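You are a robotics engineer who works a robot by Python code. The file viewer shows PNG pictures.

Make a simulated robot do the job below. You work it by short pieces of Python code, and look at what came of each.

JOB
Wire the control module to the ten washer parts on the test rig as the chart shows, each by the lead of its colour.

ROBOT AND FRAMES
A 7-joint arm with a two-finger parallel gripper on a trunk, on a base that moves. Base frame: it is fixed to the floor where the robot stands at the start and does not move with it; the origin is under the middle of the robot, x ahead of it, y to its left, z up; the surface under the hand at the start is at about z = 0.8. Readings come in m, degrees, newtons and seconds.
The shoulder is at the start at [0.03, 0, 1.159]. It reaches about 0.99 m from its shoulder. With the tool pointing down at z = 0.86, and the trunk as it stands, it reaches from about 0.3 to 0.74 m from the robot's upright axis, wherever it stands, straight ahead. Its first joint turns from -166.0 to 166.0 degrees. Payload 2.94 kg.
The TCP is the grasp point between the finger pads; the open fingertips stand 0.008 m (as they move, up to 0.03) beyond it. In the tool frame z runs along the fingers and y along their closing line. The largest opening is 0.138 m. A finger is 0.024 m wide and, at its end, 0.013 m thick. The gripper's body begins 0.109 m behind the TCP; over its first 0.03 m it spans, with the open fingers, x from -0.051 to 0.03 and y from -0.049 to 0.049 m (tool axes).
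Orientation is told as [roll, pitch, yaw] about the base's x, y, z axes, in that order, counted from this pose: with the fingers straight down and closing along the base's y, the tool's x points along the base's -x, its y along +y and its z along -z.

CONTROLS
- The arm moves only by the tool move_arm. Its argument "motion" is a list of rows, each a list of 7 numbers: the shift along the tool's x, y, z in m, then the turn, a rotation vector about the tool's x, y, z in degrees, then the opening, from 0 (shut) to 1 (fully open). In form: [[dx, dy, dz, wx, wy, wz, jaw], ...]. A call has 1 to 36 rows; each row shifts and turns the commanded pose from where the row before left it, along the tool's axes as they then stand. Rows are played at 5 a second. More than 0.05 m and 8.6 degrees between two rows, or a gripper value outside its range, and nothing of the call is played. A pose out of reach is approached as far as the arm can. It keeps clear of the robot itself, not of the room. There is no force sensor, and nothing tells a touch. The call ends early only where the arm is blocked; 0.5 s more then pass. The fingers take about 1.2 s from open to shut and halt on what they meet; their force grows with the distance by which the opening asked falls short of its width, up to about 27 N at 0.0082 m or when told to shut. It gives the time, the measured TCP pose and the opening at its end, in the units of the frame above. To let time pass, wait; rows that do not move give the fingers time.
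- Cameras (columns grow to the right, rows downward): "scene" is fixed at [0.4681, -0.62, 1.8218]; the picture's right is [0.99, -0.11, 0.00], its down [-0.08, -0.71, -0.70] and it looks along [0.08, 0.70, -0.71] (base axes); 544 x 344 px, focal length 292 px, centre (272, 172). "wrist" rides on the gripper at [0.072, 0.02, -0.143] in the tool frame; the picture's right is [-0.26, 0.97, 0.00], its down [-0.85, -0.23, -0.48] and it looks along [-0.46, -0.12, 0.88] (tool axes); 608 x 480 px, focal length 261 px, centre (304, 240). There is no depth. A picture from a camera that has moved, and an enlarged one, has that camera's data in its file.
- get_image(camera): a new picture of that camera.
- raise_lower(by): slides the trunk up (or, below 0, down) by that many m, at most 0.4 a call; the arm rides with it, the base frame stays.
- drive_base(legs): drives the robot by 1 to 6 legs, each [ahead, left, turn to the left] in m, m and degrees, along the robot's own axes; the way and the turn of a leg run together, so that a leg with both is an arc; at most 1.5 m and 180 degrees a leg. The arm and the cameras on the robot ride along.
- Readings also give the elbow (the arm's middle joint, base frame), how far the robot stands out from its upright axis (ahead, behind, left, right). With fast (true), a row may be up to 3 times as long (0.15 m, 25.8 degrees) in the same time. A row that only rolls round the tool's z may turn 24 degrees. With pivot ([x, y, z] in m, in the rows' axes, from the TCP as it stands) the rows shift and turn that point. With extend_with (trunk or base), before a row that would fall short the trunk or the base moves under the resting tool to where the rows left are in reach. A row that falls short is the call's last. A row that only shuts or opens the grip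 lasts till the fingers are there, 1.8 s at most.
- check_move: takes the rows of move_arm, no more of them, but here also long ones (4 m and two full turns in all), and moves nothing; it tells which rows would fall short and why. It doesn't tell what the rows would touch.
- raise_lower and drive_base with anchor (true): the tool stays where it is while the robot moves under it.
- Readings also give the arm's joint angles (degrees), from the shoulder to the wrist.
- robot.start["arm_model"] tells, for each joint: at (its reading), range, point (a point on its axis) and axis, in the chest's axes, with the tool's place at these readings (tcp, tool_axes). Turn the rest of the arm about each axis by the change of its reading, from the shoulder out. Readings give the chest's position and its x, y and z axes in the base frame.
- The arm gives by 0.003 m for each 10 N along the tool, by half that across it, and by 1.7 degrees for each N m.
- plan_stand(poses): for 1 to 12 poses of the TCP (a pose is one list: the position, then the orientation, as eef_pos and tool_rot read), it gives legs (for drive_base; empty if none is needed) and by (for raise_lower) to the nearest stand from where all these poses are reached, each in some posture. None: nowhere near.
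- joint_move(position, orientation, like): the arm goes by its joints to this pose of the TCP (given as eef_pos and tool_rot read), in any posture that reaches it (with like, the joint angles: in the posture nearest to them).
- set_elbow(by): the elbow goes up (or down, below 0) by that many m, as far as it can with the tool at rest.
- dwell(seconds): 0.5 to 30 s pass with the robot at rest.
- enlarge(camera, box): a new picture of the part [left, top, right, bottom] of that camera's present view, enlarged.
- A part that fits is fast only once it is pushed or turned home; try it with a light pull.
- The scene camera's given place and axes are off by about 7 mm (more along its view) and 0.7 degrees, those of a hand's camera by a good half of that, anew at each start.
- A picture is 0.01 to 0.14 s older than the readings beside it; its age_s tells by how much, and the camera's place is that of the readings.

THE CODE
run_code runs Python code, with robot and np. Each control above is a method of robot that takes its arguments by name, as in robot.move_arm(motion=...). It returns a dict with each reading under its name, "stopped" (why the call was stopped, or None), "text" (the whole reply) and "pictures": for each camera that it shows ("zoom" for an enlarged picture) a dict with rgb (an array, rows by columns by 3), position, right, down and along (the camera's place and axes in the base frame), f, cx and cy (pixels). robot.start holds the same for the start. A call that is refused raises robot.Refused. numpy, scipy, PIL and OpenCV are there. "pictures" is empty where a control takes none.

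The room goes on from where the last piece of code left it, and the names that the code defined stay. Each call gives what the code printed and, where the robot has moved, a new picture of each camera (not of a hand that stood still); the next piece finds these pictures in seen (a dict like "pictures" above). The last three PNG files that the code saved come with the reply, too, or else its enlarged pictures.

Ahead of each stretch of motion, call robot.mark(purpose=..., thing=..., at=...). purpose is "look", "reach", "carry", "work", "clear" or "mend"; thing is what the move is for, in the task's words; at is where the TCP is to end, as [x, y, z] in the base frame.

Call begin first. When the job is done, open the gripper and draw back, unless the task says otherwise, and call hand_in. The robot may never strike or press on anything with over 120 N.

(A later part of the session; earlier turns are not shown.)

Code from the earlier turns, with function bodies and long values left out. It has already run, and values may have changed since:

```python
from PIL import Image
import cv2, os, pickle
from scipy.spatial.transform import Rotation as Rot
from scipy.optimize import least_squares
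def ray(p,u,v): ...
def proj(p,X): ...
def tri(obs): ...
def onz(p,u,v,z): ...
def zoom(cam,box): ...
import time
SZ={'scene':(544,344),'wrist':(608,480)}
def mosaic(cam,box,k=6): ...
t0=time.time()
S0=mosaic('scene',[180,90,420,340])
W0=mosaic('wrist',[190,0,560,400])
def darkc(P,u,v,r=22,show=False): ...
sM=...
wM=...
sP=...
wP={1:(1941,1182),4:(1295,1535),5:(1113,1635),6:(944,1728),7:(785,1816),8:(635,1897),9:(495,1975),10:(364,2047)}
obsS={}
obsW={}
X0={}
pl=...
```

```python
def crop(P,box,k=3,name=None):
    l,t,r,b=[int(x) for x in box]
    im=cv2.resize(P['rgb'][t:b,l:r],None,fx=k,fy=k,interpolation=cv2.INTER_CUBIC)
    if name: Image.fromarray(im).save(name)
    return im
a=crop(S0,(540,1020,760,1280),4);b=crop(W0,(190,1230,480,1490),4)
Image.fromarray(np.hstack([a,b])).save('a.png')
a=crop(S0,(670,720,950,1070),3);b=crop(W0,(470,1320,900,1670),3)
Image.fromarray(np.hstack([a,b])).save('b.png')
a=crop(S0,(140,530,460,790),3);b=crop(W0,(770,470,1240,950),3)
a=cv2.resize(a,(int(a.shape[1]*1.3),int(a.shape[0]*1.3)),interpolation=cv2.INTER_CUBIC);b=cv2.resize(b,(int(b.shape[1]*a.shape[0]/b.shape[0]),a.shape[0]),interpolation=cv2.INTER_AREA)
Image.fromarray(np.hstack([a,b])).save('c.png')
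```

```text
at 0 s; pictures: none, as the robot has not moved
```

View /workdir/runs/start0/a.png

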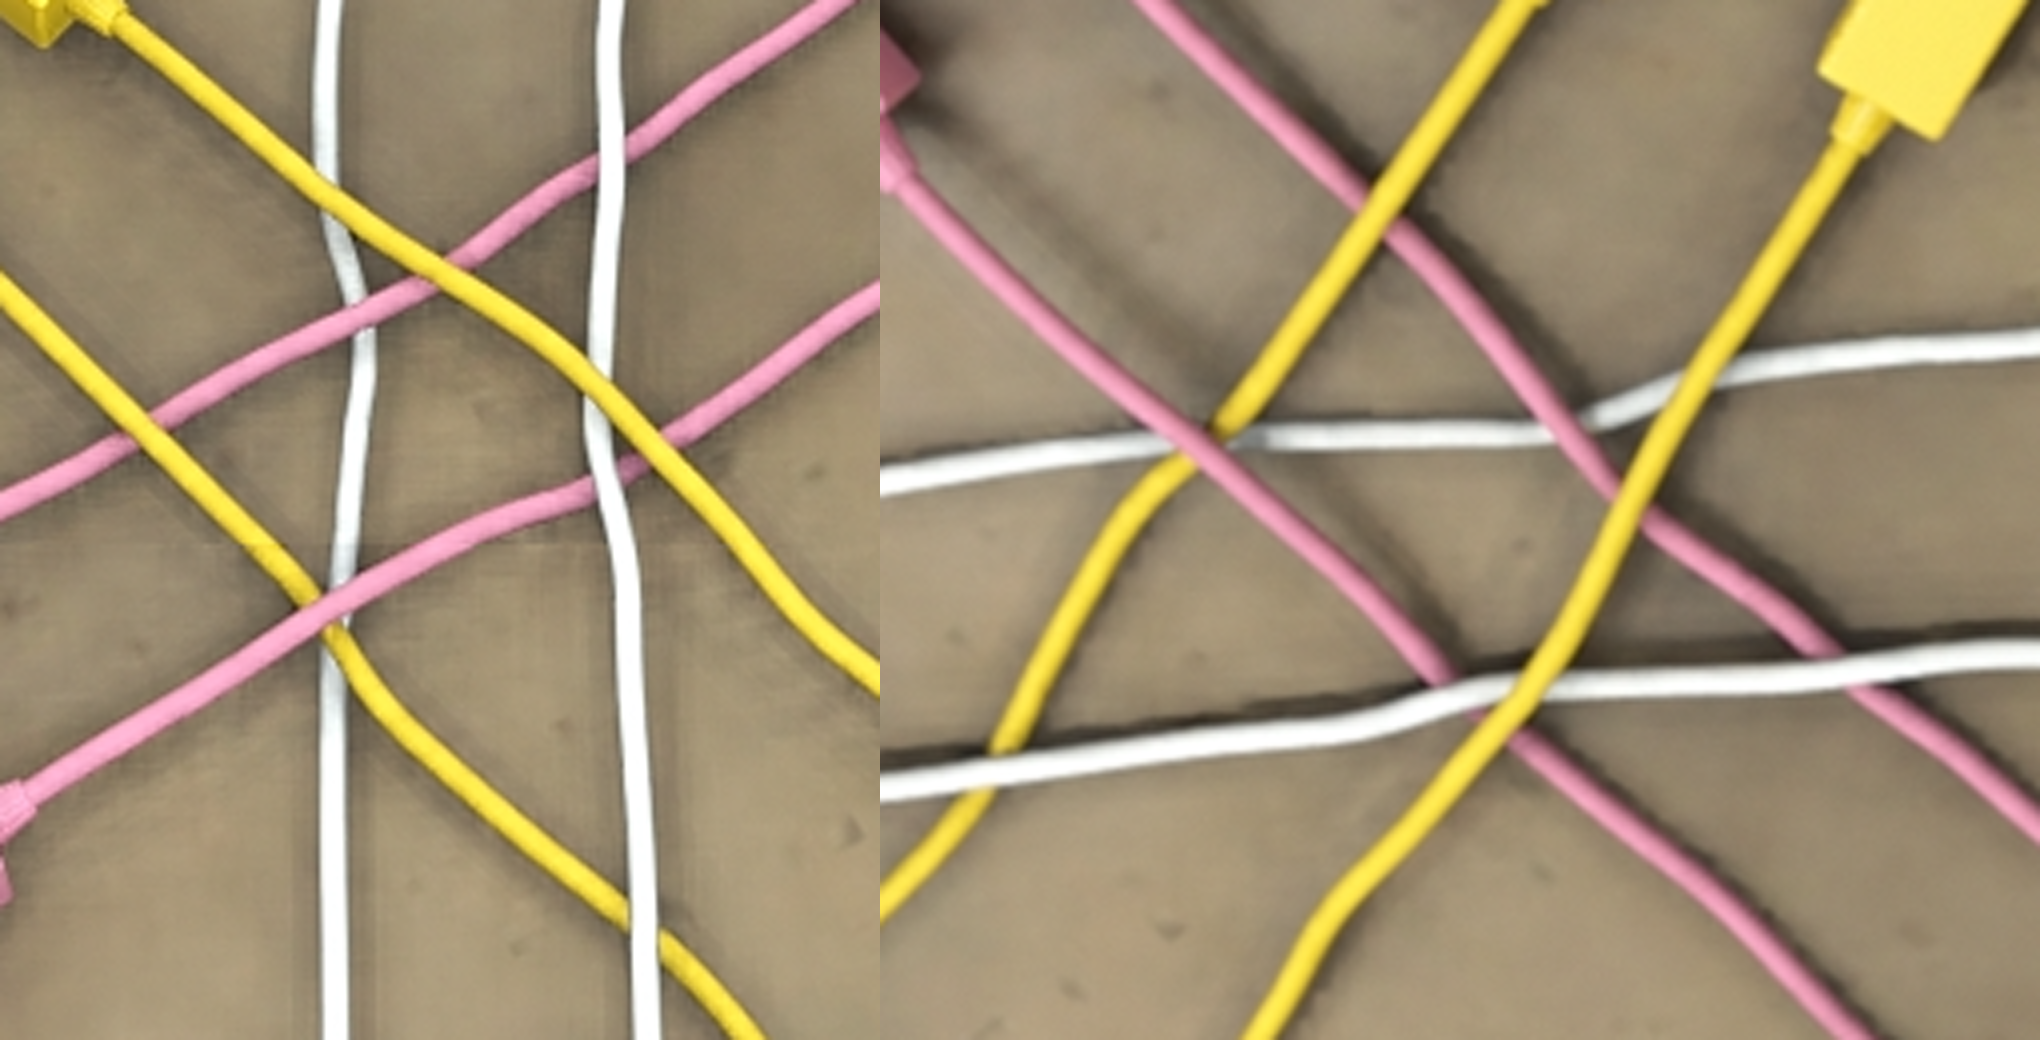

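View /workdir/runs/start0/b.png

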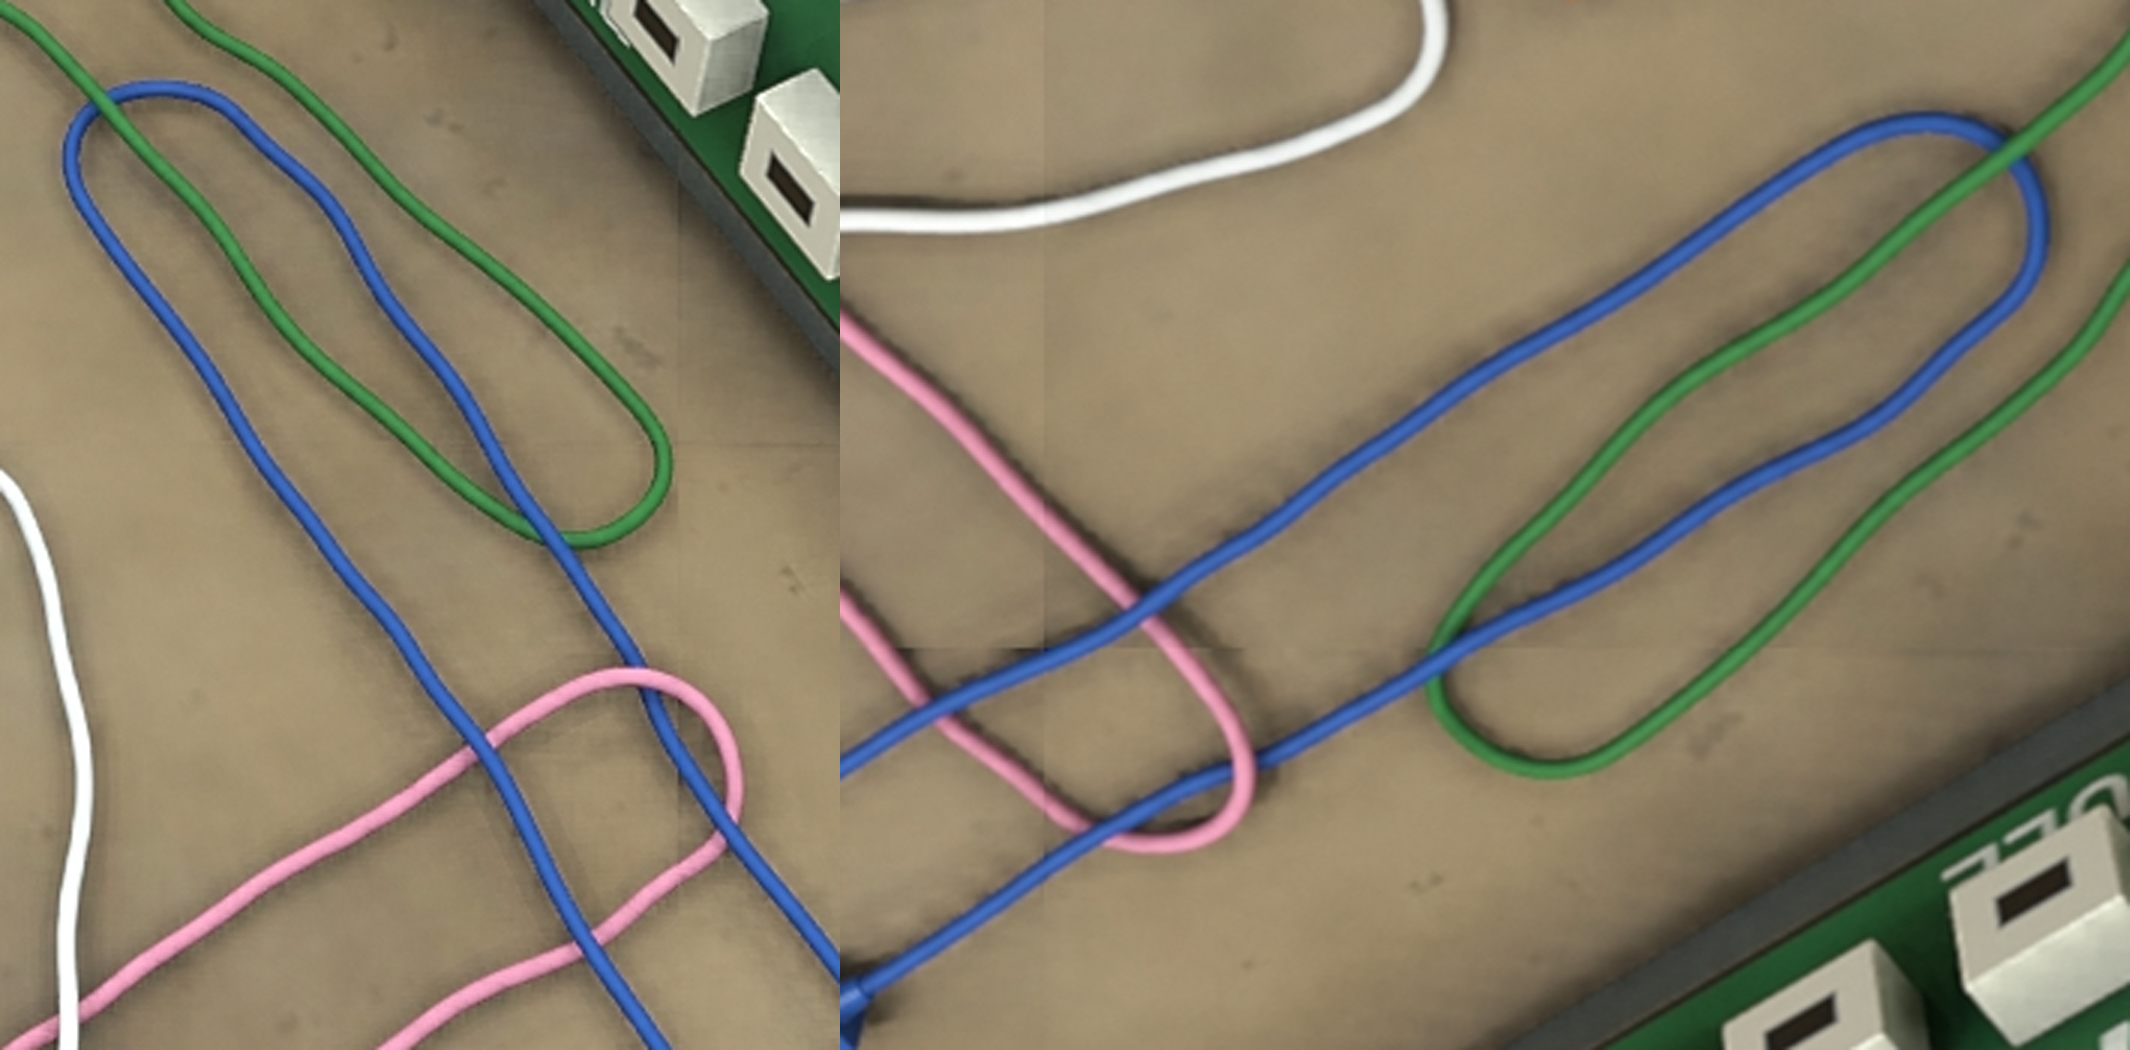

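View /workdir/runs/start0/c.png

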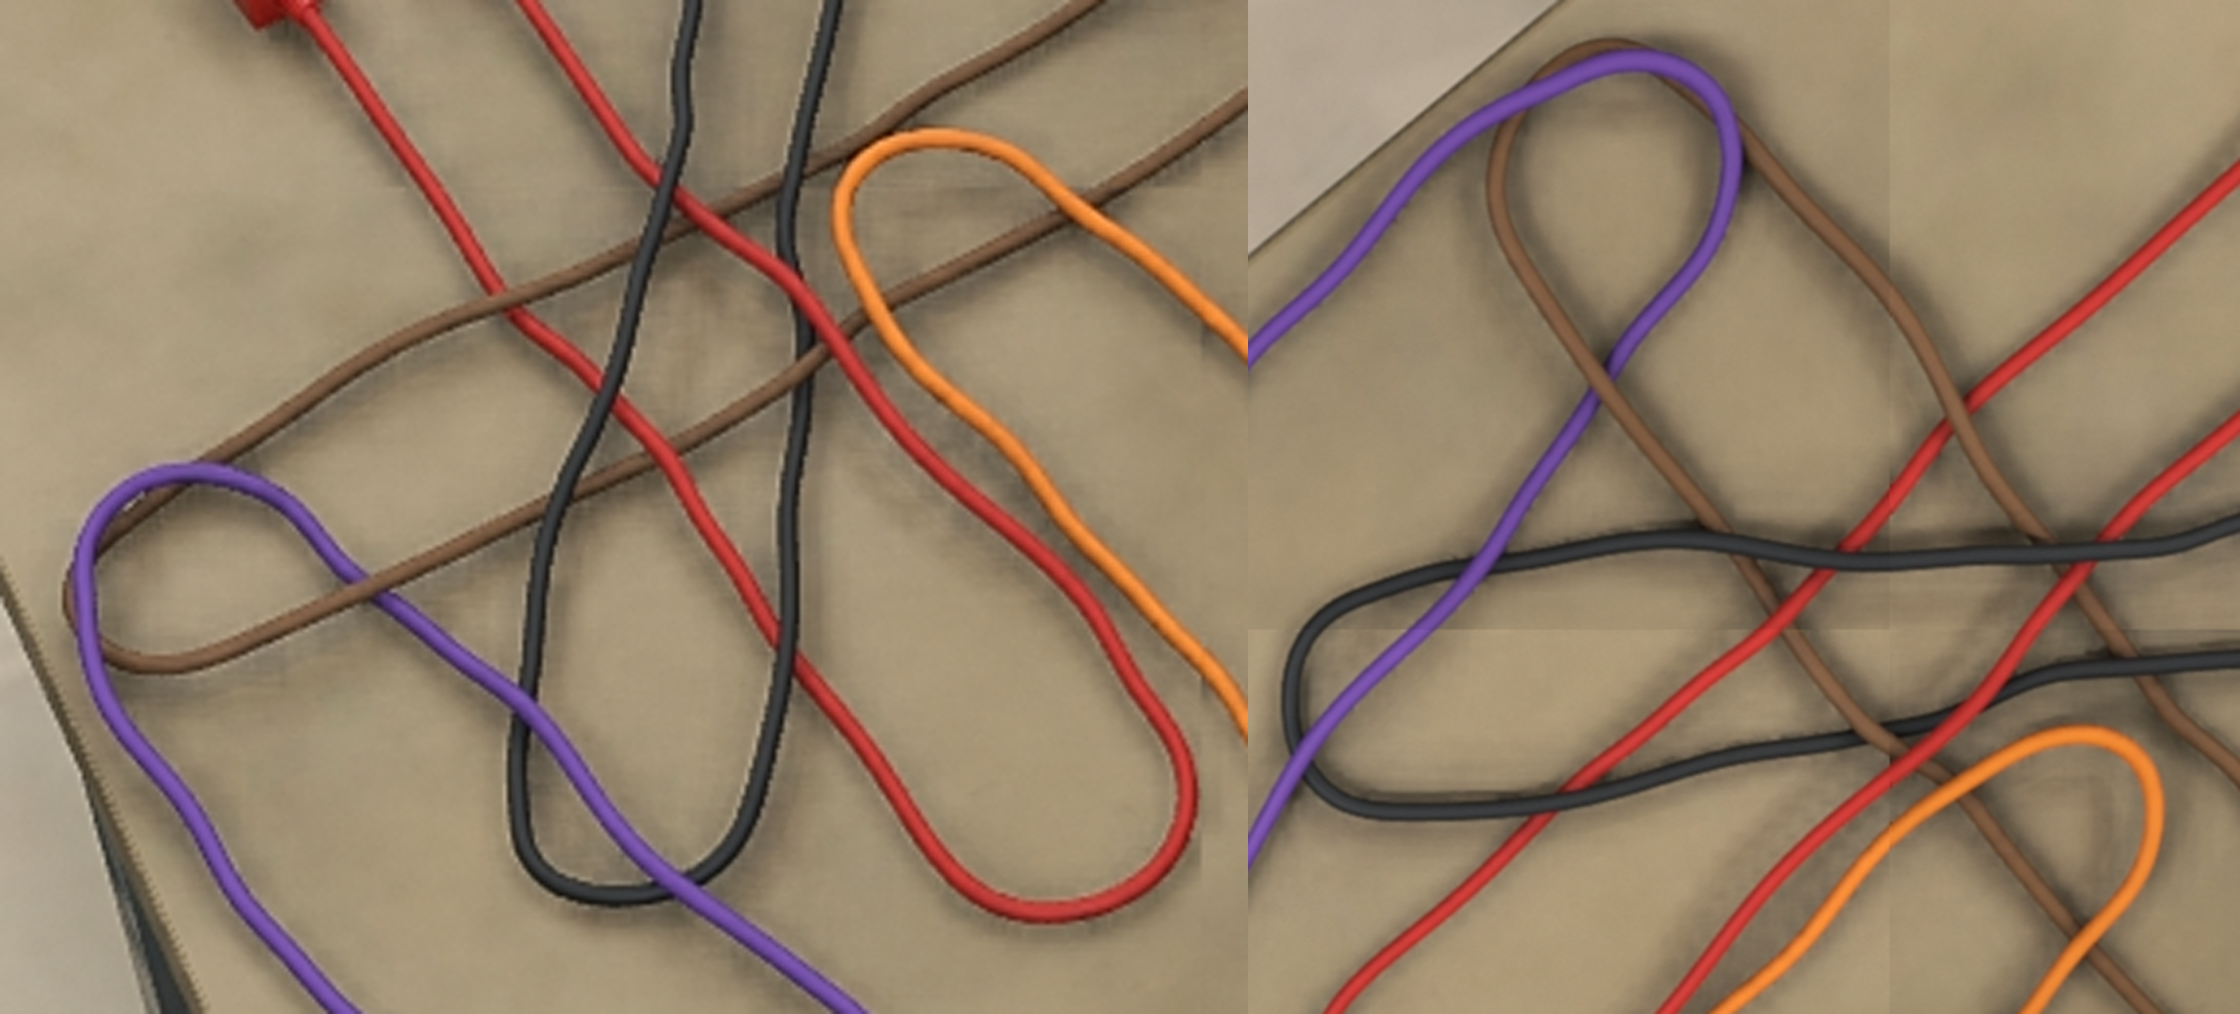

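```python
print(os.cpu_count())
import importlib
for m in ['numba','mujoco','torch','skimage','matplotlib','cffi']:
    try: importlib.import_module(m);print(m,'ok')
    except Exception as e: print(m,'no')
import shutil;print(shutil.which('gcc'),shutil.which('cc'),shutil.which('g++'))
R0=np.diag([-1.,1,-1])
def Rtool(rpy): return Rot.from_euler('xyz',rpy,degrees=True).as_matrix()@R0
def rpyof(R): return Rot.from_matrix(R@R0.T).as_euler('xyz',degrees=True)
def camR(p): return np.stack([p['right'],p['down'],p['along']],1)
def orth(M):
    U,_,Vt=np.linalg.svd(M);return U@Vt
def adj(p,d):
    # d: shift (camera axes) and turn (camera axes, rad)
    R=orth(camR(p));q=dict(p);q['position']=p['position']+R@d[:3]
    R2=R@Rot.from_rotvec(d[3:6]).as_matrix();q['right'],q['down'],q['along']=R2.T
    return q
st=robot.start
Rt=Rtool(st['tool_rot']);w=st['pictures']['wrist']
print(Rt.T@(w['position']-np.array(st['eef_pos'])));print((Rt.T@camR(w)).T)
print(st['eef_pos'],st['tool_rot'])
```

```text
2
numba no
mujoco ok
torch no
skimage no
matplotlib no
cffi no
None None None
[ 0.0734  0.0179 -0.1425]
[[-0.2606  0.9655  0.0008]
 [-0.8486 -0.2288 -0.477 ]
 [-0.4604 -0.1249  0.8789]]
[0.3368, 0.1128, 1.4181] [0.1, 0.0, 0.0]
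at 0 s; pictures: none, as the robot has not moved
```

```python
def rigpts(g):
    # g: yaw, nM, sM, zM, pM, nP, sP, zP, pP
    n=np.array([np.cos(g[0]),np.sin(g[0]),0]);t=np.array([np.sin(g[0]),-np.cos(g[0]),0])
    D={}
    for k in range(1,11):
        D['M%d'%k]=n*g[1]+t*(g[2]+(k-5.5)*g[4])+[0,0,g[3]]
        D['P%d'%k]=n*g[5]+t*(g[6]+(k-5.5)*g[8])+[0,0,g[7]]
    return D
plk=list(pl)
def res(x):
    S=adj(S0,x[:6]);W=adj(W0,x[6:12]);g=x[12:21];D=rigpts(g);zt=x[21]
    r=[x[:3]/[.005,.005,.008],x[3:6]/np.radians(.5),x[6:9]/.003,x[9:12]/np.radians(.3),[(g[4]-.05)/.001]]
    for k,uv in obsS.items(): r.append((proj(S,D[k])-uv)/0.4)
    for k,uv in obsW.items(): r.append((proj(W,D[k])-uv)/0.4)
    for i,k in enumerate(plk):
        X=np.r_[x[22+2*i:24+2*i],zt]
        r.append((proj(S,X)-pl[k][0])/2.5);r.append((proj(W,X)-pl[k][1])/2.5)
    return np.concatenate(r)
x0=np.r_[np.zeros(12),[.361,.7385,.097,.878,.05,.727,.097,1.003,.087],.78,np.concatenate([X0[k][:2] for k in plk])]
sol=least_squares(res,x0,x_scale=0.001);x=sol.x
print('cost',2*sol.cost,len(sol.fun));print(x[:3],np.degrees(x[3:6]),x[6:9],np.degrees(x[9:12]));print(np.degrees(x[12]),x[13:22])
C=np.linalg.inv(sol.jac.T@sol.jac);sd=np.sqrt(np.diag(C));print(sd[:22])
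print(sol.fun[13:].round(1))
dS=x[:6].copy();dW=x[6:12].copy();G=x[12:21].copy();Sa=adj(S0,dS);Wa=adj(W0,dW)
ztop=x[21]
for k,(a,b) in {'tc':((58,496),(1442,45)),'board_l':((543,343),(1772,1030)),'board_r':((1242,1202),(404,1838))}.items():
    print(k,tri([(Sa,*a),(Wa,*b)]))
for i,k in enumerate(plk): print(k,x[22+2*i:24+2*i])
```

```text
cost 20.405740797171045 167
[ 0.0012  0.0013 -0.0019] [ 0.3657 -0.3162  0.3405] [ 0.0004 -0.0004 -0.0004] [-0.3665  0.0335  0.043 ]
21.198281018276955 [0.7316 0.1021 0.8919 0.0489 0.7212 0.102  1.0144 0.0856 0.7968]
[0.0038 0.0034 0.0059 0.0019 0.0035 0.0039 0.0029 0.0028 0.0027 0.003  0.0028 0.0035 0.004  0.0053 0.0029 0.0064 0.0004 0.005  0.0029 0.0055 0.0007
 0.0071]
[-0.5 -0.9 -0.2 -0.6  0.1 -0.3  0.2  0.1  0.3  0.1  0.2  0.3  0.2  0.4  0.2  0.1  0.1 -0.1  0.  -0.4 -0.   0.3  0.2  0.1  0.4  0.4  0.2 -0.1 -0.2
 -0.1 -0.   0.  -0.   0.   0.1  0.4  0.  -0.1 -0.4 -0.3 -0.3  0.2 -0.1 -0.  -0.2 -0.2  0.1 -0.  -0.2 -0.1 -0.1 -0.2 -0.3 -0.   0.3 -0.4  0.2 -0.1
  0.1 -0.1  0.6 -0.3 -0.3 -0.1 -0.3  0.2 -0.2  0.1  0.   0.2  0.   0.  -0.   0.1 -0.4  0.7  0.3  0.2 -0.6  1.1  0.5  0.3 -0.1  0.1  0.1  0.1 -0.5
  0.   0.1  0.3 -1.1  0.2  0.2  0.7 -0.5  0.2  0.1  0.3 -0.3 -0.1 -0.   0.2 -0.2  0.3  0.1  0.2 -0.8  0.2  0.2  0.6 -0.6  0.3  0.2  0.5 -0.1 -0.
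  0.   0.1 -0.4  0.4  0.3  0.3  0.3  0.1  0.1 -0.3  0.1  0.2  0.2 -0.1 -0.  -0.3 -0.3  0.1  0.4  0.1 -0.  -0.4 -0.3  0.4  0.4  0.2 -0.1  0.3  0.3
 -0.  -0.5  0.1  0.1  0.6 -0.8  0.2  0.1  0.9]
tc (array([0.1667, 0.4578, 0.7821]), array([0.0002, 0.0002]))
board_l (array([0.5928, 0.6009, 0.7855]), array([0., 0.]))
board_r (array([ 0.9169, -0.2345,  0.785 ]), array([0.001, 0.001]))
red1 [0.2933 0.4044]
red2 [0.3304 0.4209]
black1 [0.3899 0.4621]
black2 [0.4285 0.4551]
brown1 [0.5163 0.4052]
brown2 [0.5388 0.3677]
green1 [0.5772 0.2485]
green2 [0.6138 0.2709]
orange1 [0.5522 0.0476]
orange2 [0.5872 0.072 ]
purple1 [0.4366 0.0122]
purple2 [0.4794 0.0257]
yellow1 [ 0.4901 -0.0952]
yellow2 [ 0.5207 -0.0624]
pink1 [ 0.4695 -0.1691]
pink2 [ 0.488 -0.207]
white1 [ 0.5411 -0.2712]
white2 [ 0.5858 -0.2726]
blue1 [ 0.7441 -0.1775]
blue2 [ 0.7836 -0.156 ]
at 0 s; pictures: none, as the robot has not moved
```

```python
from scipy.interpolate import splprep,splev
from scipy.ndimage import map_coordinates, gaussian_filter
# rough polylines in the scene mosaic, from plug1's boot to plug2's boot
rough={
'white':[(624,1300),(624,1240),(623,1180),(630,1110),(622,1060),(623,1010),(615,950),(615,900),(628,878),(650,872),(675,885),(688,930),(698,985),(692,1050),(689,1120),(697,1180),(700,1240),(702,1293)],
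'yellow':[(530,1080),(580,1129),(622,1176),(650,1212),(703,1253),(745,1305),(790,1345),(850,1373),(895,1397),(925,1393),(939,1365),(925,1330),(890,1290),(840,1260),(800,1222),(745,1180),(690,1115),(650,1085),(572,1025)],
'pink':[(513,1161),(577,1127),(630,1099),(690,1060),(760,1012),(830,968),(865,948),(890,945),(910,962),(914,990),(900,1012),(865,1037),(830,1048),(790,1078),(750,1100),(695,1138),(650,1155),(622,1172),(550,1219)],
'blue':[(917,1103),(865,1036),(832,966),(800,925),(755,870),(720,815),(695,780),(700,758),(722,749),(745,757),(780,790),(800,827),(825,858),(850,900),(883,945),(910,993),(970,1065)],
'green':[(596,652),(640,700),(680,727),(705,755),(740,795),(770,835),(810,868),(845,895),(870,900),(889,885),(890,860),(850,820),(805,785),(765,745),(730,725),(690,680),(640,625)],
'orange':[(557,829),(510,775),(470,740),(450,708),(415,675),(395,645),(368,620),(356,590),(362,572),(380,565),(405,573),(440,600),(468,625),(490,665),(530,705),(550,738),(604,795)],
'purple':[(383,904),(330,875),(280,845),(245,808),(215,780),(190,742),(167,710),(161,680),(170,657),(190,650),(212,658),(232,681),(275,710),(300,747),(350,785),(380,815),(448,873)],
'brown':[(457,506),(400,541),(365,558),(315,588),(270,606),(230,622),(190,650),(165,670),(158,688),(168,699),(190,699),(232,682),(285,657),(312,647),(350,625),(412,586),(450,566),(487,540)],
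'red':[(222,538),(250,578),(270,607),(295,630),(312,650),(340,695),(365,728),(385,755),(410,763),(435,755),(446,730),(430,695),(410,667),(375,640),(350,608),(315,580),(268,518)],
'black':[(323,482),(315,530),(315,560),(303,600),(295,635),(281,665),(275,710),(273,740),(283,756),(305,760),(325,750),(338,720),(342,690),(343,640),(345,600),(343,580),(350,550),(367,484)]}
def resamp(p,n,s=0):
    p=np.asarray(p,float);tck,u=splprep(p.T,s=s)
    q=np.array(splev(np.linspace(0,1,2000),tck)).T
    L=np.r_[0,np.cumsum(np.linalg.norm(np.diff(q,axis=0),axis=1))]
    ll=np.linspace(0,L[-1],n)
    return np.stack([np.interp(ll,L,q[:,i]) for i in range(q.shape[1])],1)
def lab(P): return cv2.cvtColor(P['rgb'],cv2.COLOR_RGB2LAB).astype(np.float32)
LS,LW=lab(Sa),lab(Wa)
def samp(L,p): return np.stack([map_coordinates(L[...,c],[p[...,1]-.5,p[...,0]-.5],order=1) for c in range(3)],-1)
def refine(L,c,half,it=3):
    col=None
    for _ in range(it):
        t=np.gradient(c,axis=0);t/=np.linalg.norm(t,axis=1)[:,None];n=np.stack([-t[:,1],t[:,0]],1)
        o=np.linspace(-half,half,int(half*4)+1)
        v=samp(L,c[:,None]+n[:,None]*o[None,:,None])
        bg=np.median(v[:,[0,-1]].reshape(-1,3),0)
        d=np.linalg.norm((v-bg)*[.5,1,1],axis=2)
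        best=v[np.arange(len(v)),np.argmax(d*np.exp(-(o/half*1.5)**2),1)];col=np.median(best,0)
        wv=np.array([.35,1,1]);D=np.linalg.norm((col-bg)*wv)
        m=np.clip(1.5-2*np.linalg.norm((v-col)*wv,axis=2)/D,0,1)
        wsum=m.sum(1);off=(m*o).sum(1)/np.maximum(wsum,1e-6)
        ok=(wsum>0.7*np.median(wsum))&(wsum<1.35*np.median(wsum))
        off=np.interp(np.arange(len(c)),np.nonzero(ok)[0],off[ok])
        c=resamp(c+n*gaussian_filter(off,1.0)[:,None],len(c))
    return c,ok
CAB={}
imS=Sa['rgb'].copy();imW=Wa['rgb'].copy()
for k,p in rough.items():
    cs,oks=refine(LS,resamp(p,150),9)
    X=np.array([onz(Sa,*q,0.788) for q in cs]);cw,okw=refine(LW,proj(Wa,X),16)
    cw,okw=refine(LW,cw,11)
    # height by matching: for each scene point find z whose wrist projection lies on the wrist curve
    from scipy.spatial import cKDTree
    dense=resamp(cw,4000);T=cKDTree(dense);zs=np.linspace(.776,.806,121);out=[]
    for q in cs:
        XX=np.array([onz(Sa,*q,z) for z in zs]);d=T.query(proj(Wa,XX))[0]
        out.append(np.r_[XX[np.argmin(d)],np.ptp(d)])
    out=np.array(out);CAB[k]=dict(X=X,H=out,cs=cs)
    print(k,'len',np.linalg.norm(np.diff(X,axis=0),axis=1).sum().round(3))
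    cv2.polylines(imS,[cs.astype(np.int32)],False,(0,255,255),1);cv2.polylines(imW,[cw.astype(np.int32)],False,(0,255,255),1)
im=np.full((1500,1500,3),255,np.uint8)
for i,k in enumerate(CAB):
    H=CAB[k]['H'];y0=130+i*145
    for mm in (0,5,10): cv2.line(im,(0,y0-mm*8),(1500,y0-mm*8),(200,200,200),1)
    cv2.putText(im,k,(5,y0-90),0,.7,(0,0,0),2)
    for j,h in enumerate(H):
        cv2.circle(im,(j*10+5,int(y0-(h[2]-.785)*8000)),3,(0,0,0) if h[3]>12 else (255,180,180),-1)
    for k2 in CAB:
        if k2==k: continue
        d=cKDTree(resamp(CAB[k2]['cs'],2000)).query(CAB[k]['cs'])[0]
        for j in range(1,149):
            if d[j]<4 and d[j]<=d[j-1] and d[j]<d[j+1]:
                cv2.line(im,(j*10+5,y0+10),(j*10+5,y0-90),(0,0,255),1);cv2.putText(im,k2[:3],(j*10-5,y0+22),0,.4,(0,0,255),1)
Image.fromarray(im).save('a.png')
```

```text
white len 0.593
yellow len 0.608
pink len 0.607
blue len 0.603
green len 0.598
orange len 0.603
purple len 0.601
brown len 0.604
red len 0.6
black len 0.599
at 0 s; pictures: a.png
```

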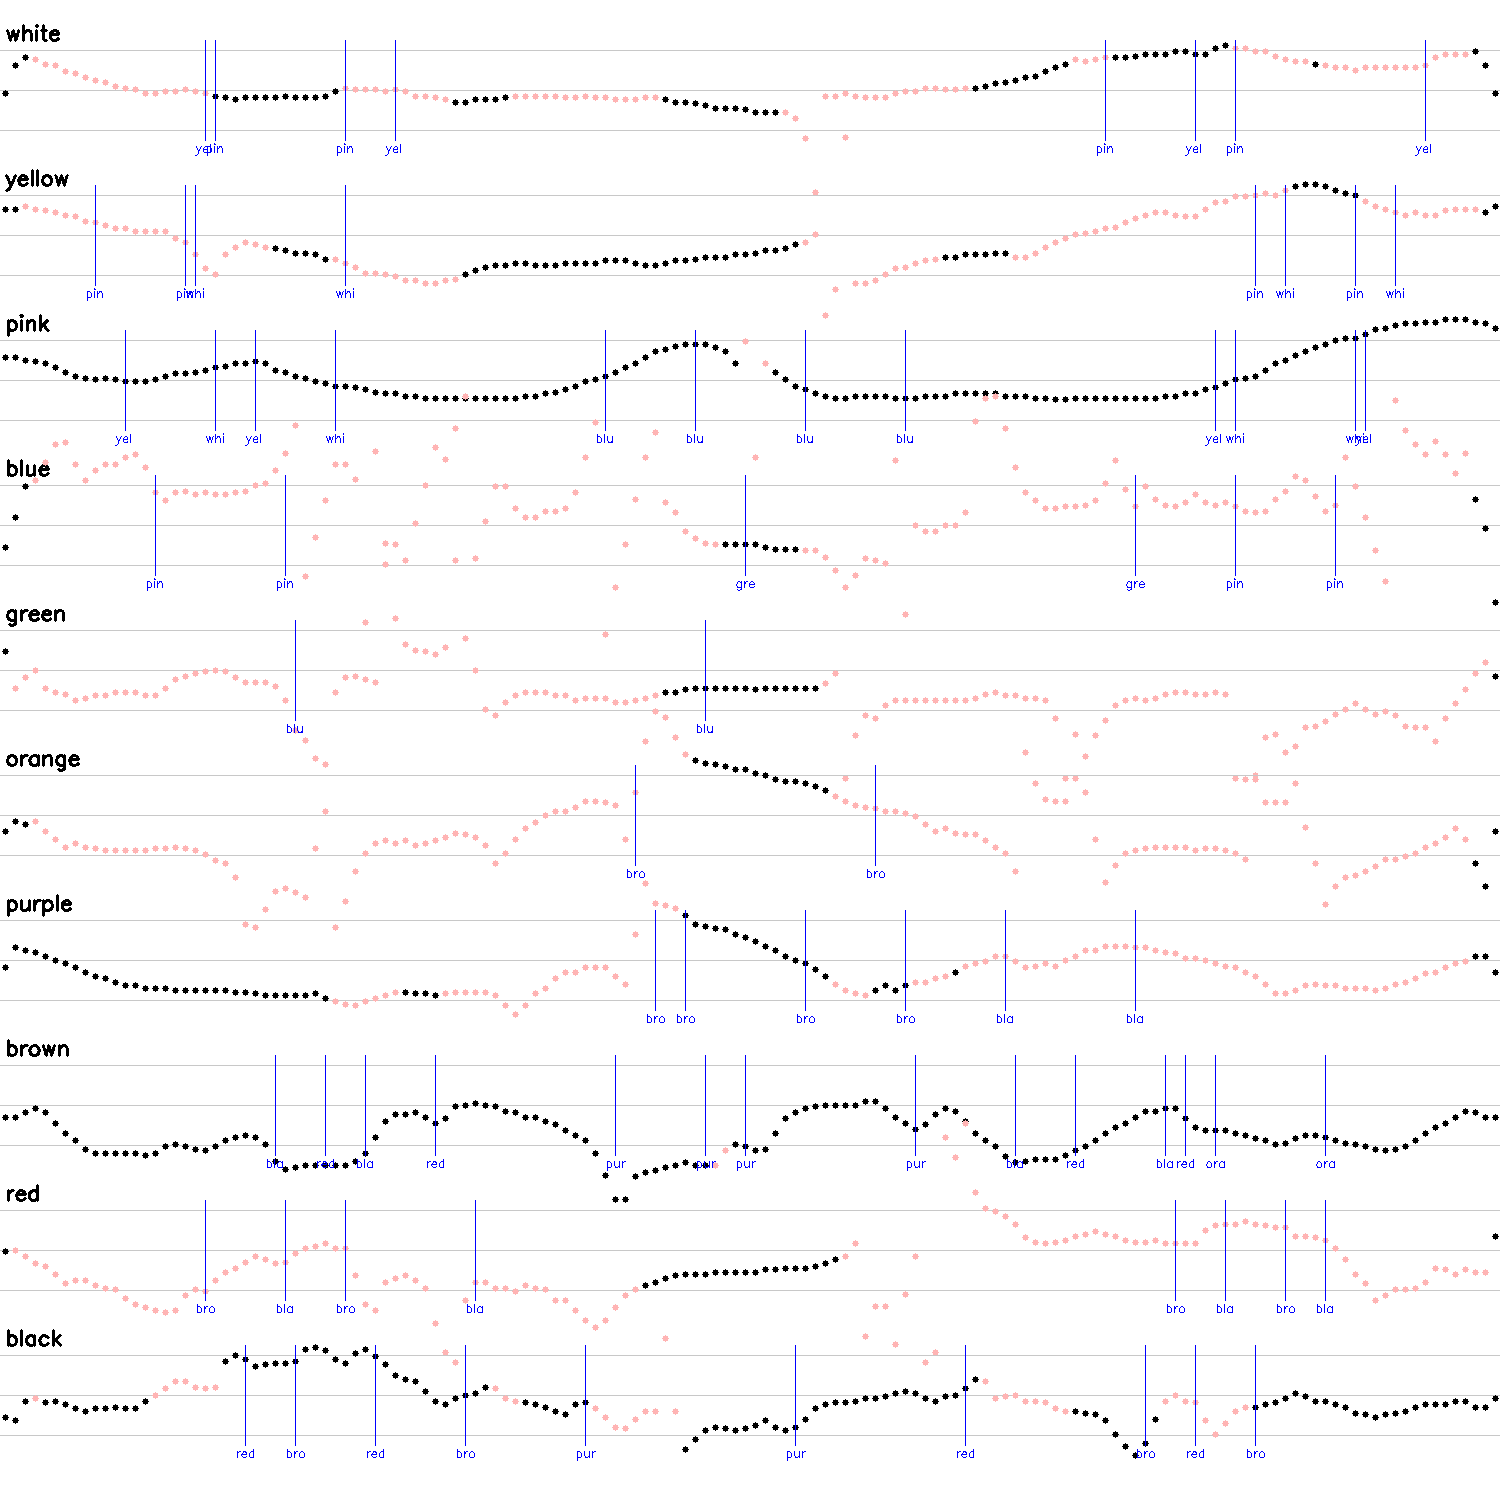

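```python
ZT=0.785
def frame():
    n=np.array([np.cos(G[0]),np.sin(G[0]),0]);t=np.array([np.sin(G[0]),-np.cos(G[0]),0]);return n,t
def sd(X):
    n,t=frame();X=np.asarray(X);return np.stack([X@t-G[2],G[1]-X@n],-1)
def fromsd(s,d,z):
    n,t=frame();s=np.asarray(s,float);d=np.asarray(d,float)
    return (s+G[2])[...,None]*t+(G[1]-d)[...,None]*n+np.array([0,0,1.])*np.asarray(z,float)[...,None]
def topview(P,z=None,k=1700,srange=(-.53,.53),drange=(-.07,.43),grid=True):
    z=ZT+.003 if z is None else z
    s,d=np.meshgrid(np.arange(srange[0],srange[1],1/k),np.arange(drange[0],drange[1],1/k))
    uv=proj(P,fromsd(s,d,np.full_like(s,z))).astype(np.float32)-.5
    im=cv2.remap(P['rgb'],uv[...,0],uv[...,1],cv2.INTER_LINEAR)
    if grid:
        for a in np.arange(-.5,.51,.1):
            if srange[0]<a<srange[1]:
                u=int((a-srange[0])*k);cv2.line(im,(u,0),(u,12),(255,255,255),1);cv2.putText(im,'%.1f'%a,(u-15,28),0,.5,(255,255,255),1)
                for b in np.arange(0,.41,.1): cv2.drawMarker(im,(u,int((b-drange[0])*k)),(60,60,60),0,7,1)
        for b in np.arange(0,.41,.1): cv2.putText(im,'%.1f'%b,(2,int((b-drange[0])*k)+5),0,.5,(255,255,255),1)
    return im
Image.fromarray(topview(Sa)).save('a.png')
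print(sd(X0['tc']),sd(onz(Sa,1313,1207,ZT)),sd(onz(Sa,515,1499,ZT)),sd(onz(Sa,58,496,ZT)),sd(onz(Sa,543,343,ZT)),sd(onz(Sa,1242,1202,ZT)))
Image.fromarray(np.hstack([crop(Sa,(590,1290,740,1400),6),crop(Sa,(430,1150,560,1260),6)])).save('b.png')
```

```text
[-0.4837  0.4093] [ 0.4699 -0.0746] [0.3872 0.414 ] [-0.4655  0.4112] [-0.4485 -0.0386] [ 0.4479 -0.0396]
at 0 s; pictures: a.png, b.png
```

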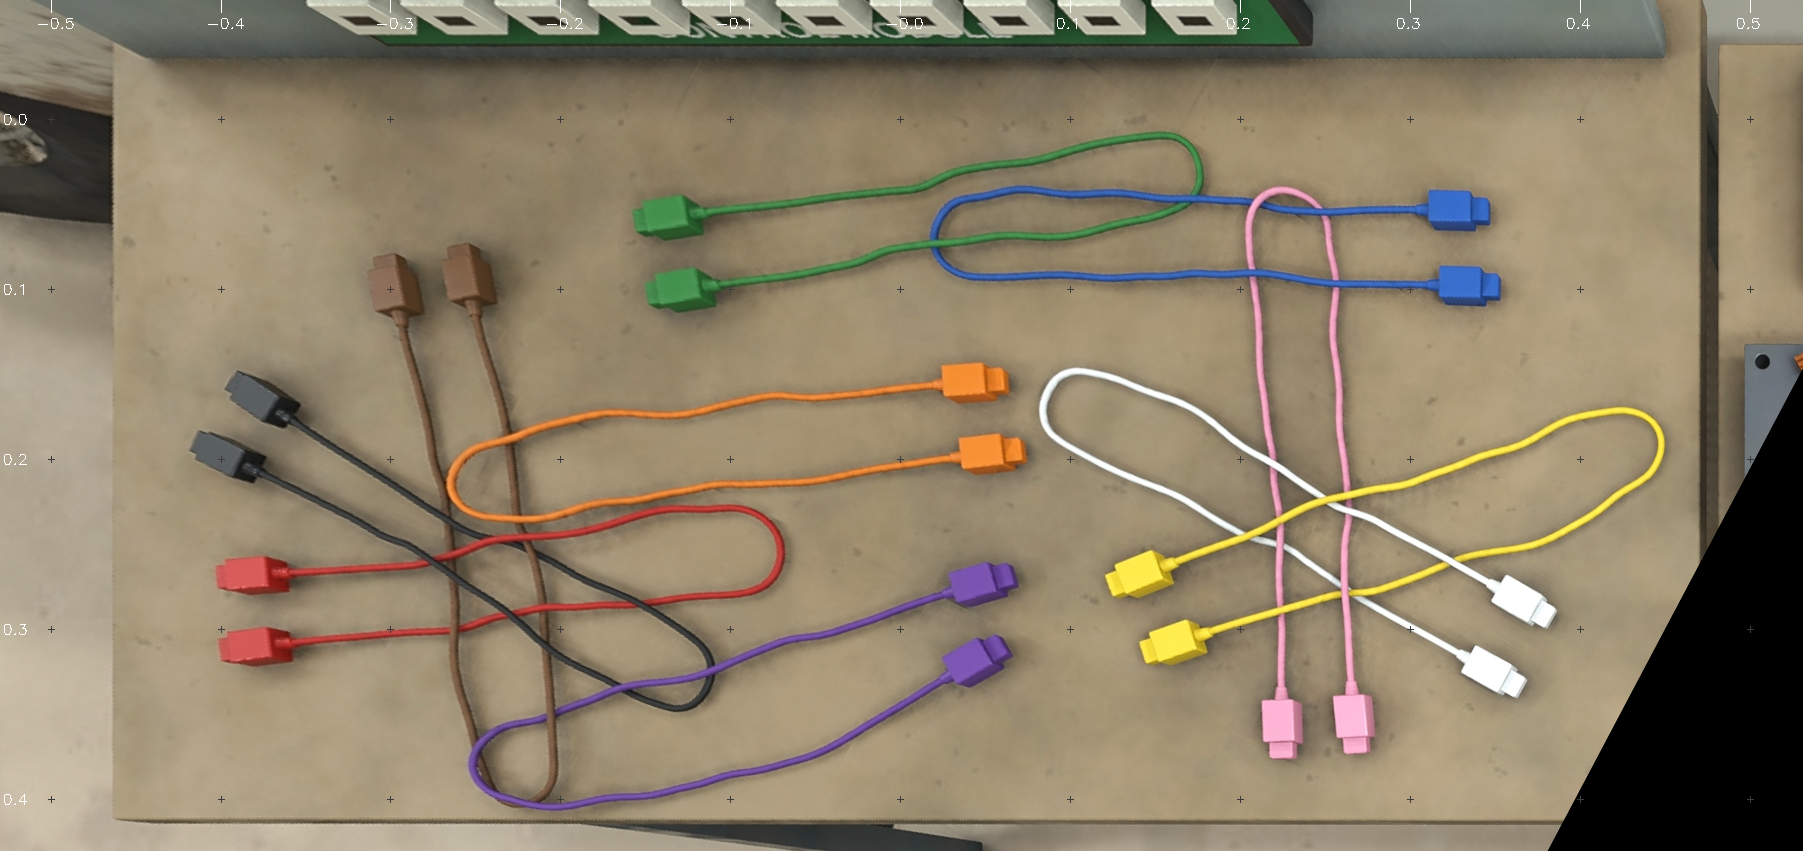

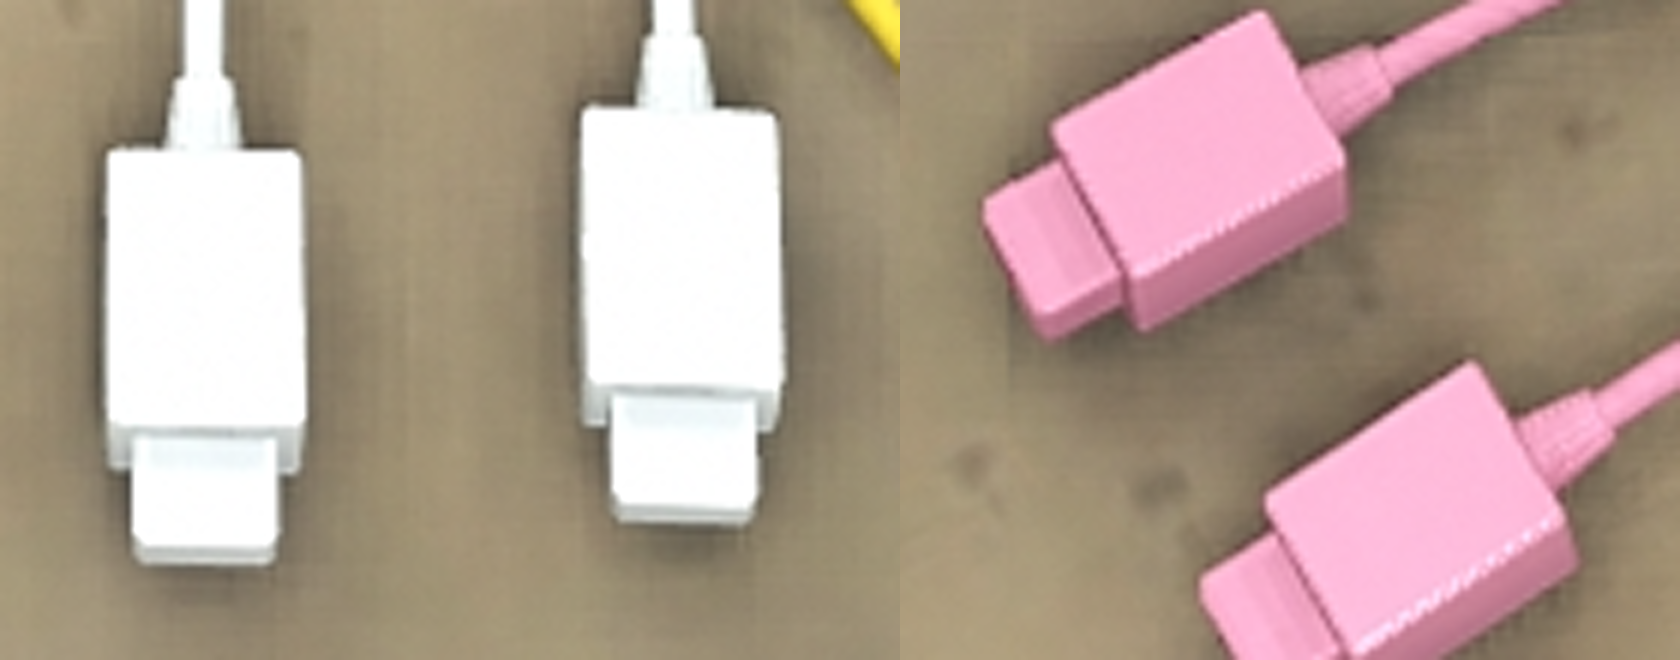

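```python
def pk(u,v): return (430+(u-900)/6,1150+v/6)
top=[pk(1262,8),pk(1349,158),pk(1131,284),pk(1049,125)]
T=np.array([onz(Sa,*q,ztop) for q in top]);print([np.linalg.norm(T[i]-T[(i+1)%4]).round(4) for i in range(4)])
for i,b in ((1,pk(1349,214)),(2,pk(1138,335))):
    hs=np.linspace(0,.02,201);print('h',hs[np.argmin([np.linalg.norm(proj(Sa,T[i]-[0,0,h])-b) for h in hs])])
N=np.array([onz(Sa,*pk(*q),ztop-.003) for q in [(1060,162),(1122,275),(1045,320),(982,207)]]);print([np.linalg.norm(N[i]-N[(i+1)%4]).round(4) for i in range(4)])
def wk(u,v): return (590+u/6,1290+v/6)
T=np.array([onz(Sa,*wk(*q),ztop) for q in [(106,149),(302,149),(306,424),(108,424)]]);print([np.linalg.norm(T[i]-T[(i+1)%4]).round(4) for i in range(4)])
N=np.array([onz(Sa,*wk(*q),ztop-.003) for q in [(132,436),(279,436),(279,545),(132,545)]]);print([np.linalg.norm(N[i]-N[(i+1)%4]).round(4) for i in range(4)])
def frontview(P,d,srange,zrange,k):
    s,z=np.meshgrid(np.arange(srange[0],srange[1],1/k),np.arange(zrange[1],zrange[0],-1/k))
    uv=proj(P,fromsd(s,np.full_like(s,d),z)).astype(np.float32)-.5
    return cv2.remap(P['rgb'],uv[...,0],uv[...,1],cv2.INTER_CUBIC)
a=frontview(Sa,0,(.14,.25),(G[3]-.025,G[3]+.025),10000);b=frontview(Wa,0,(-.2,-.09),(G[3]-.025,G[3]+.025),10000)
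c=frontview(Sa,G[1]-G[5],(.33,.44),(G[7]-.025,G[7]+.025),10000)
Image.fromarray(np.vstack([a[:,:1100],b[:,:1100],c[:,:1100]])).save('a.png')
```

```text
[np.float64(0.0178), np.float64(0.0247), np.float64(0.0182), np.float64(0.024)]
h 0.013000000000000001
h 0.012
[np.float64(0.0131), np.float64(0.0087), np.float64(0.0131), np.float64(0.0088)]
[np.float64(0.0184), np.float64(0.0244), np.float64(0.0183), np.float64(0.0244)]
[np.float64(0.0136), np.float64(0.0095), np.float64(0.0135), np.float64(0.0095)]
at 0 s; pictures: a.png
```

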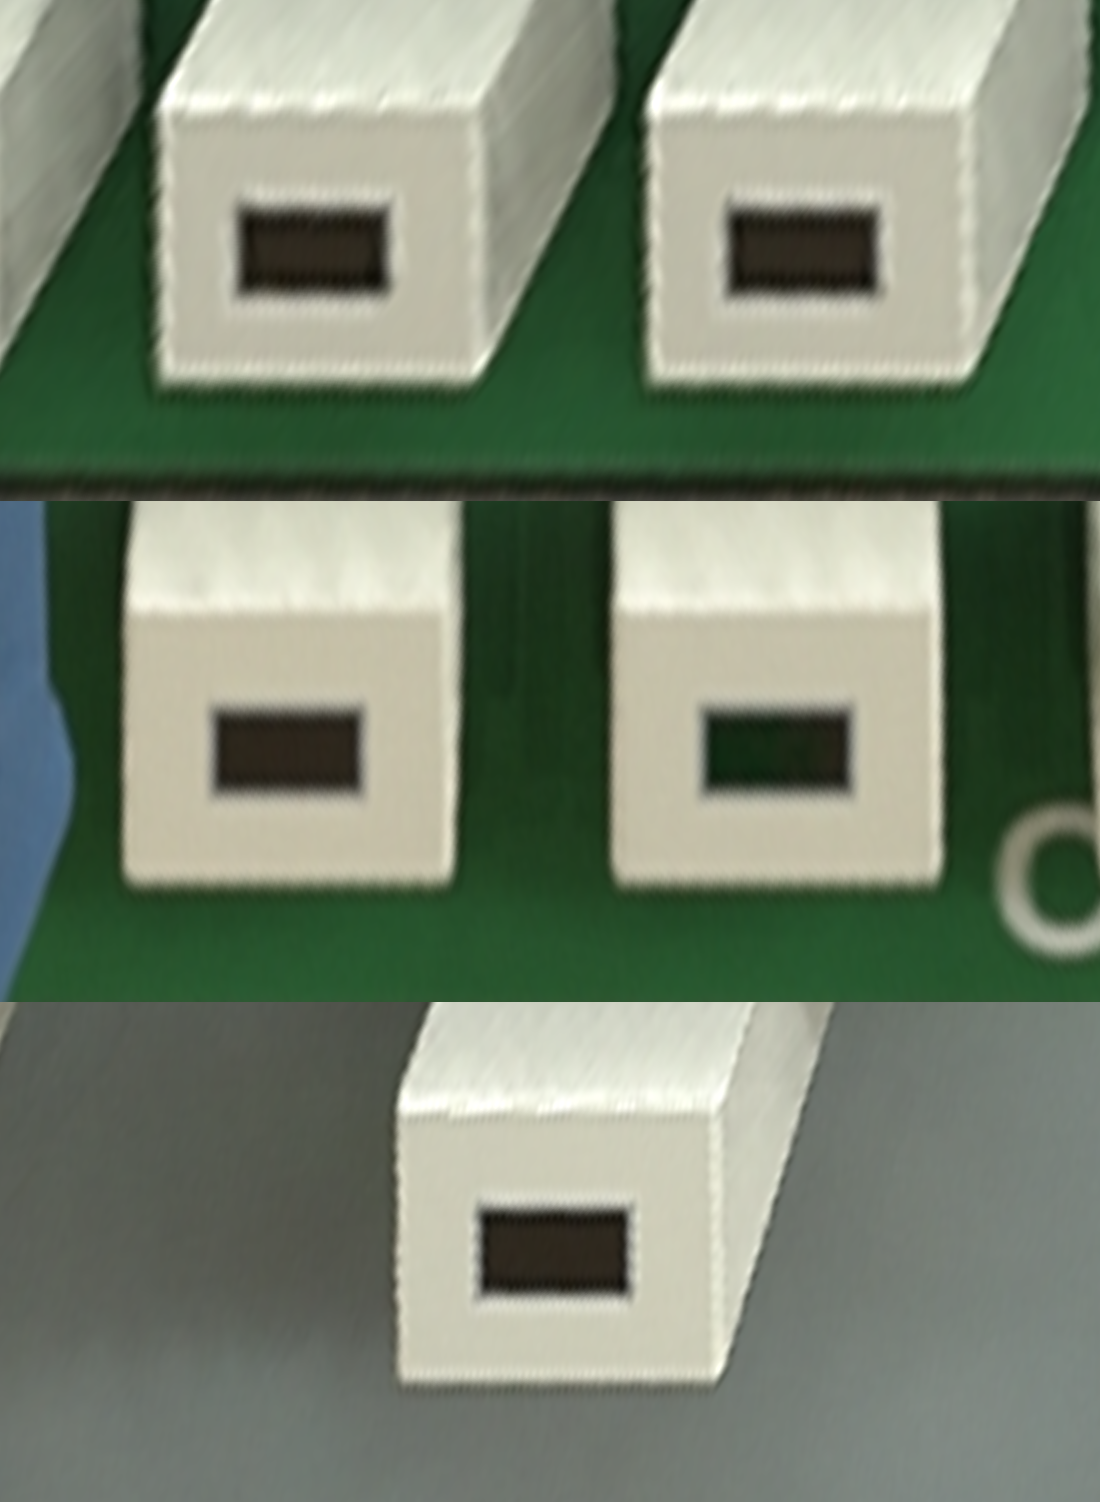

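```python
import mujoco;print(mujoco.__version__)
H0=adj(mosaic('scene',[130,0,230,120]),dS)
tcp=np.array([0.336,0.1113,1.4176])
def planeview(P,O,ex,ey,xr,yr,k,step=0.02):
    a,b=np.meshgrid(np.arange(xr[0],xr[1],1/k),np.arange(yr[1],yr[0],-1/k))
    X=np.asarray(O)+a[...,None]*np.asarray(ex)+b[...,None]*np.asarray(ey)
    uv=proj(P,X).astype(np.float32)-.5
    im=cv2.remap(P['rgb'],uv[...,0],uv[...,1],cv2.INTER_CUBIC)
    for x in np.arange(np.ceil(xr[0]/step)*step,xr[1],step):
        for y in np.arange(np.ceil(yr[0]/step)*step,yr[1],step):
            cv2.drawMarker(im,(int((x-xr[0])*k),int((yr[1]-y)*k)),(255,0,0),0,7,1)
        cv2.putText(im,'%d'%round(x*1000),(int((x-xr[0])*k)-12,14),0,.4,(255,0,0),1)
    for y in np.arange(np.ceil(yr[0]/step)*step,yr[1],step): cv2.putText(im,'%d'%round(y*1000),(2,int((yr[1]-y)*k)),0,.4,(255,0,0),1)
    return im
a=planeview(H0,tcp+[0,-.0,0],[1,0,0],[0,0,1],(-.13,.09),(-.08,.28),2600)
b=planeview(H0,tcp+[0,-.045,0],[1,0,0],[0,0,1],(-.13,.09),(-.08,.28),2600)
Image.fromarray(np.hstack([a,b])).save('a.png')
Image.fromarray(H0['rgb']).save('b.png')
for nm,a,b in [('label corner mains BR',(1284,987),None),('module corner BR',(1029,923),(609,1733)),('module TR',(1060,822),(603,1886))]:
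    if b: 
        X,e=tri([(Sa,*a),(Wa,*b)]);print(nm,sd(X),X[2]-ZT,e)
for nm,a,b in [('label tacho top left',(986,606),(725,1968)),('level knob',(953,502),(822,1997)),('tacho knob',(1063,608),(671,2073)),('heater top',(808,186),(1340,2022)),('mains top',(1311,795),(359,2300)),('doorlock',(721,228),(1436,1750)),('therm top',(896,385),(1030,1962))]:
    X,e=tri([(Sa,*a),(Wa,*b)]);print(nm,sd(X),X[2]-ZT,e)
n,t=frame()
for nm,uv,s in [('spout hot',(626,188),-.214),('spout cold',(567,126),-.30),('pump face',(516,48),-.385)]:
    d=ray(Sa,*uv);l=(s+G[2]-Sa['position']@t)/(d@t);X=Sa['position']+l*d;print(nm,sd(X),X[2]-ZT)
```

```text
3.10.0
module corner BR [ 0.2593 -0.0184] 0.050004919503125245 [0.0017 0.0017]
module TR [ 0.2597 -0.0174] 0.1689090055363235 [0.0027 0.0027]
label tacho top left [ 0.1744 -0.0045] 0.28148937605388047 [0.0014 0.0014]
level knob [ 0.1277 -0.0076] 0.321530970548373 [0.0001 0.0001]
tacho knob [ 0.2139 -0.0195] 0.3096782283148459 [0.0001 0.0001]
heater top [-0.0577 -0.0204] 0.4206001112004166 [0.0001 0.0001]
mains top [ 0.3848 -0.0171] 0.3494872871413329 [0.0001 0.0001]
doorlock [-0.129  -0.0081] 0.3475188561149468 [0.0001 0.0001]
therm top [ 0.0427 -0.026 ] 0.3364357200880105 [0.0005 0.0005]
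spout hot [-0.214   0.0149] 0.3342723261012944
spout cold [-0.3     0.0149] 0.33459412031043556
pump face [-0.385   0.0123] 0.3525086964853429
at 0 s; pictures: a.png, b.png
```

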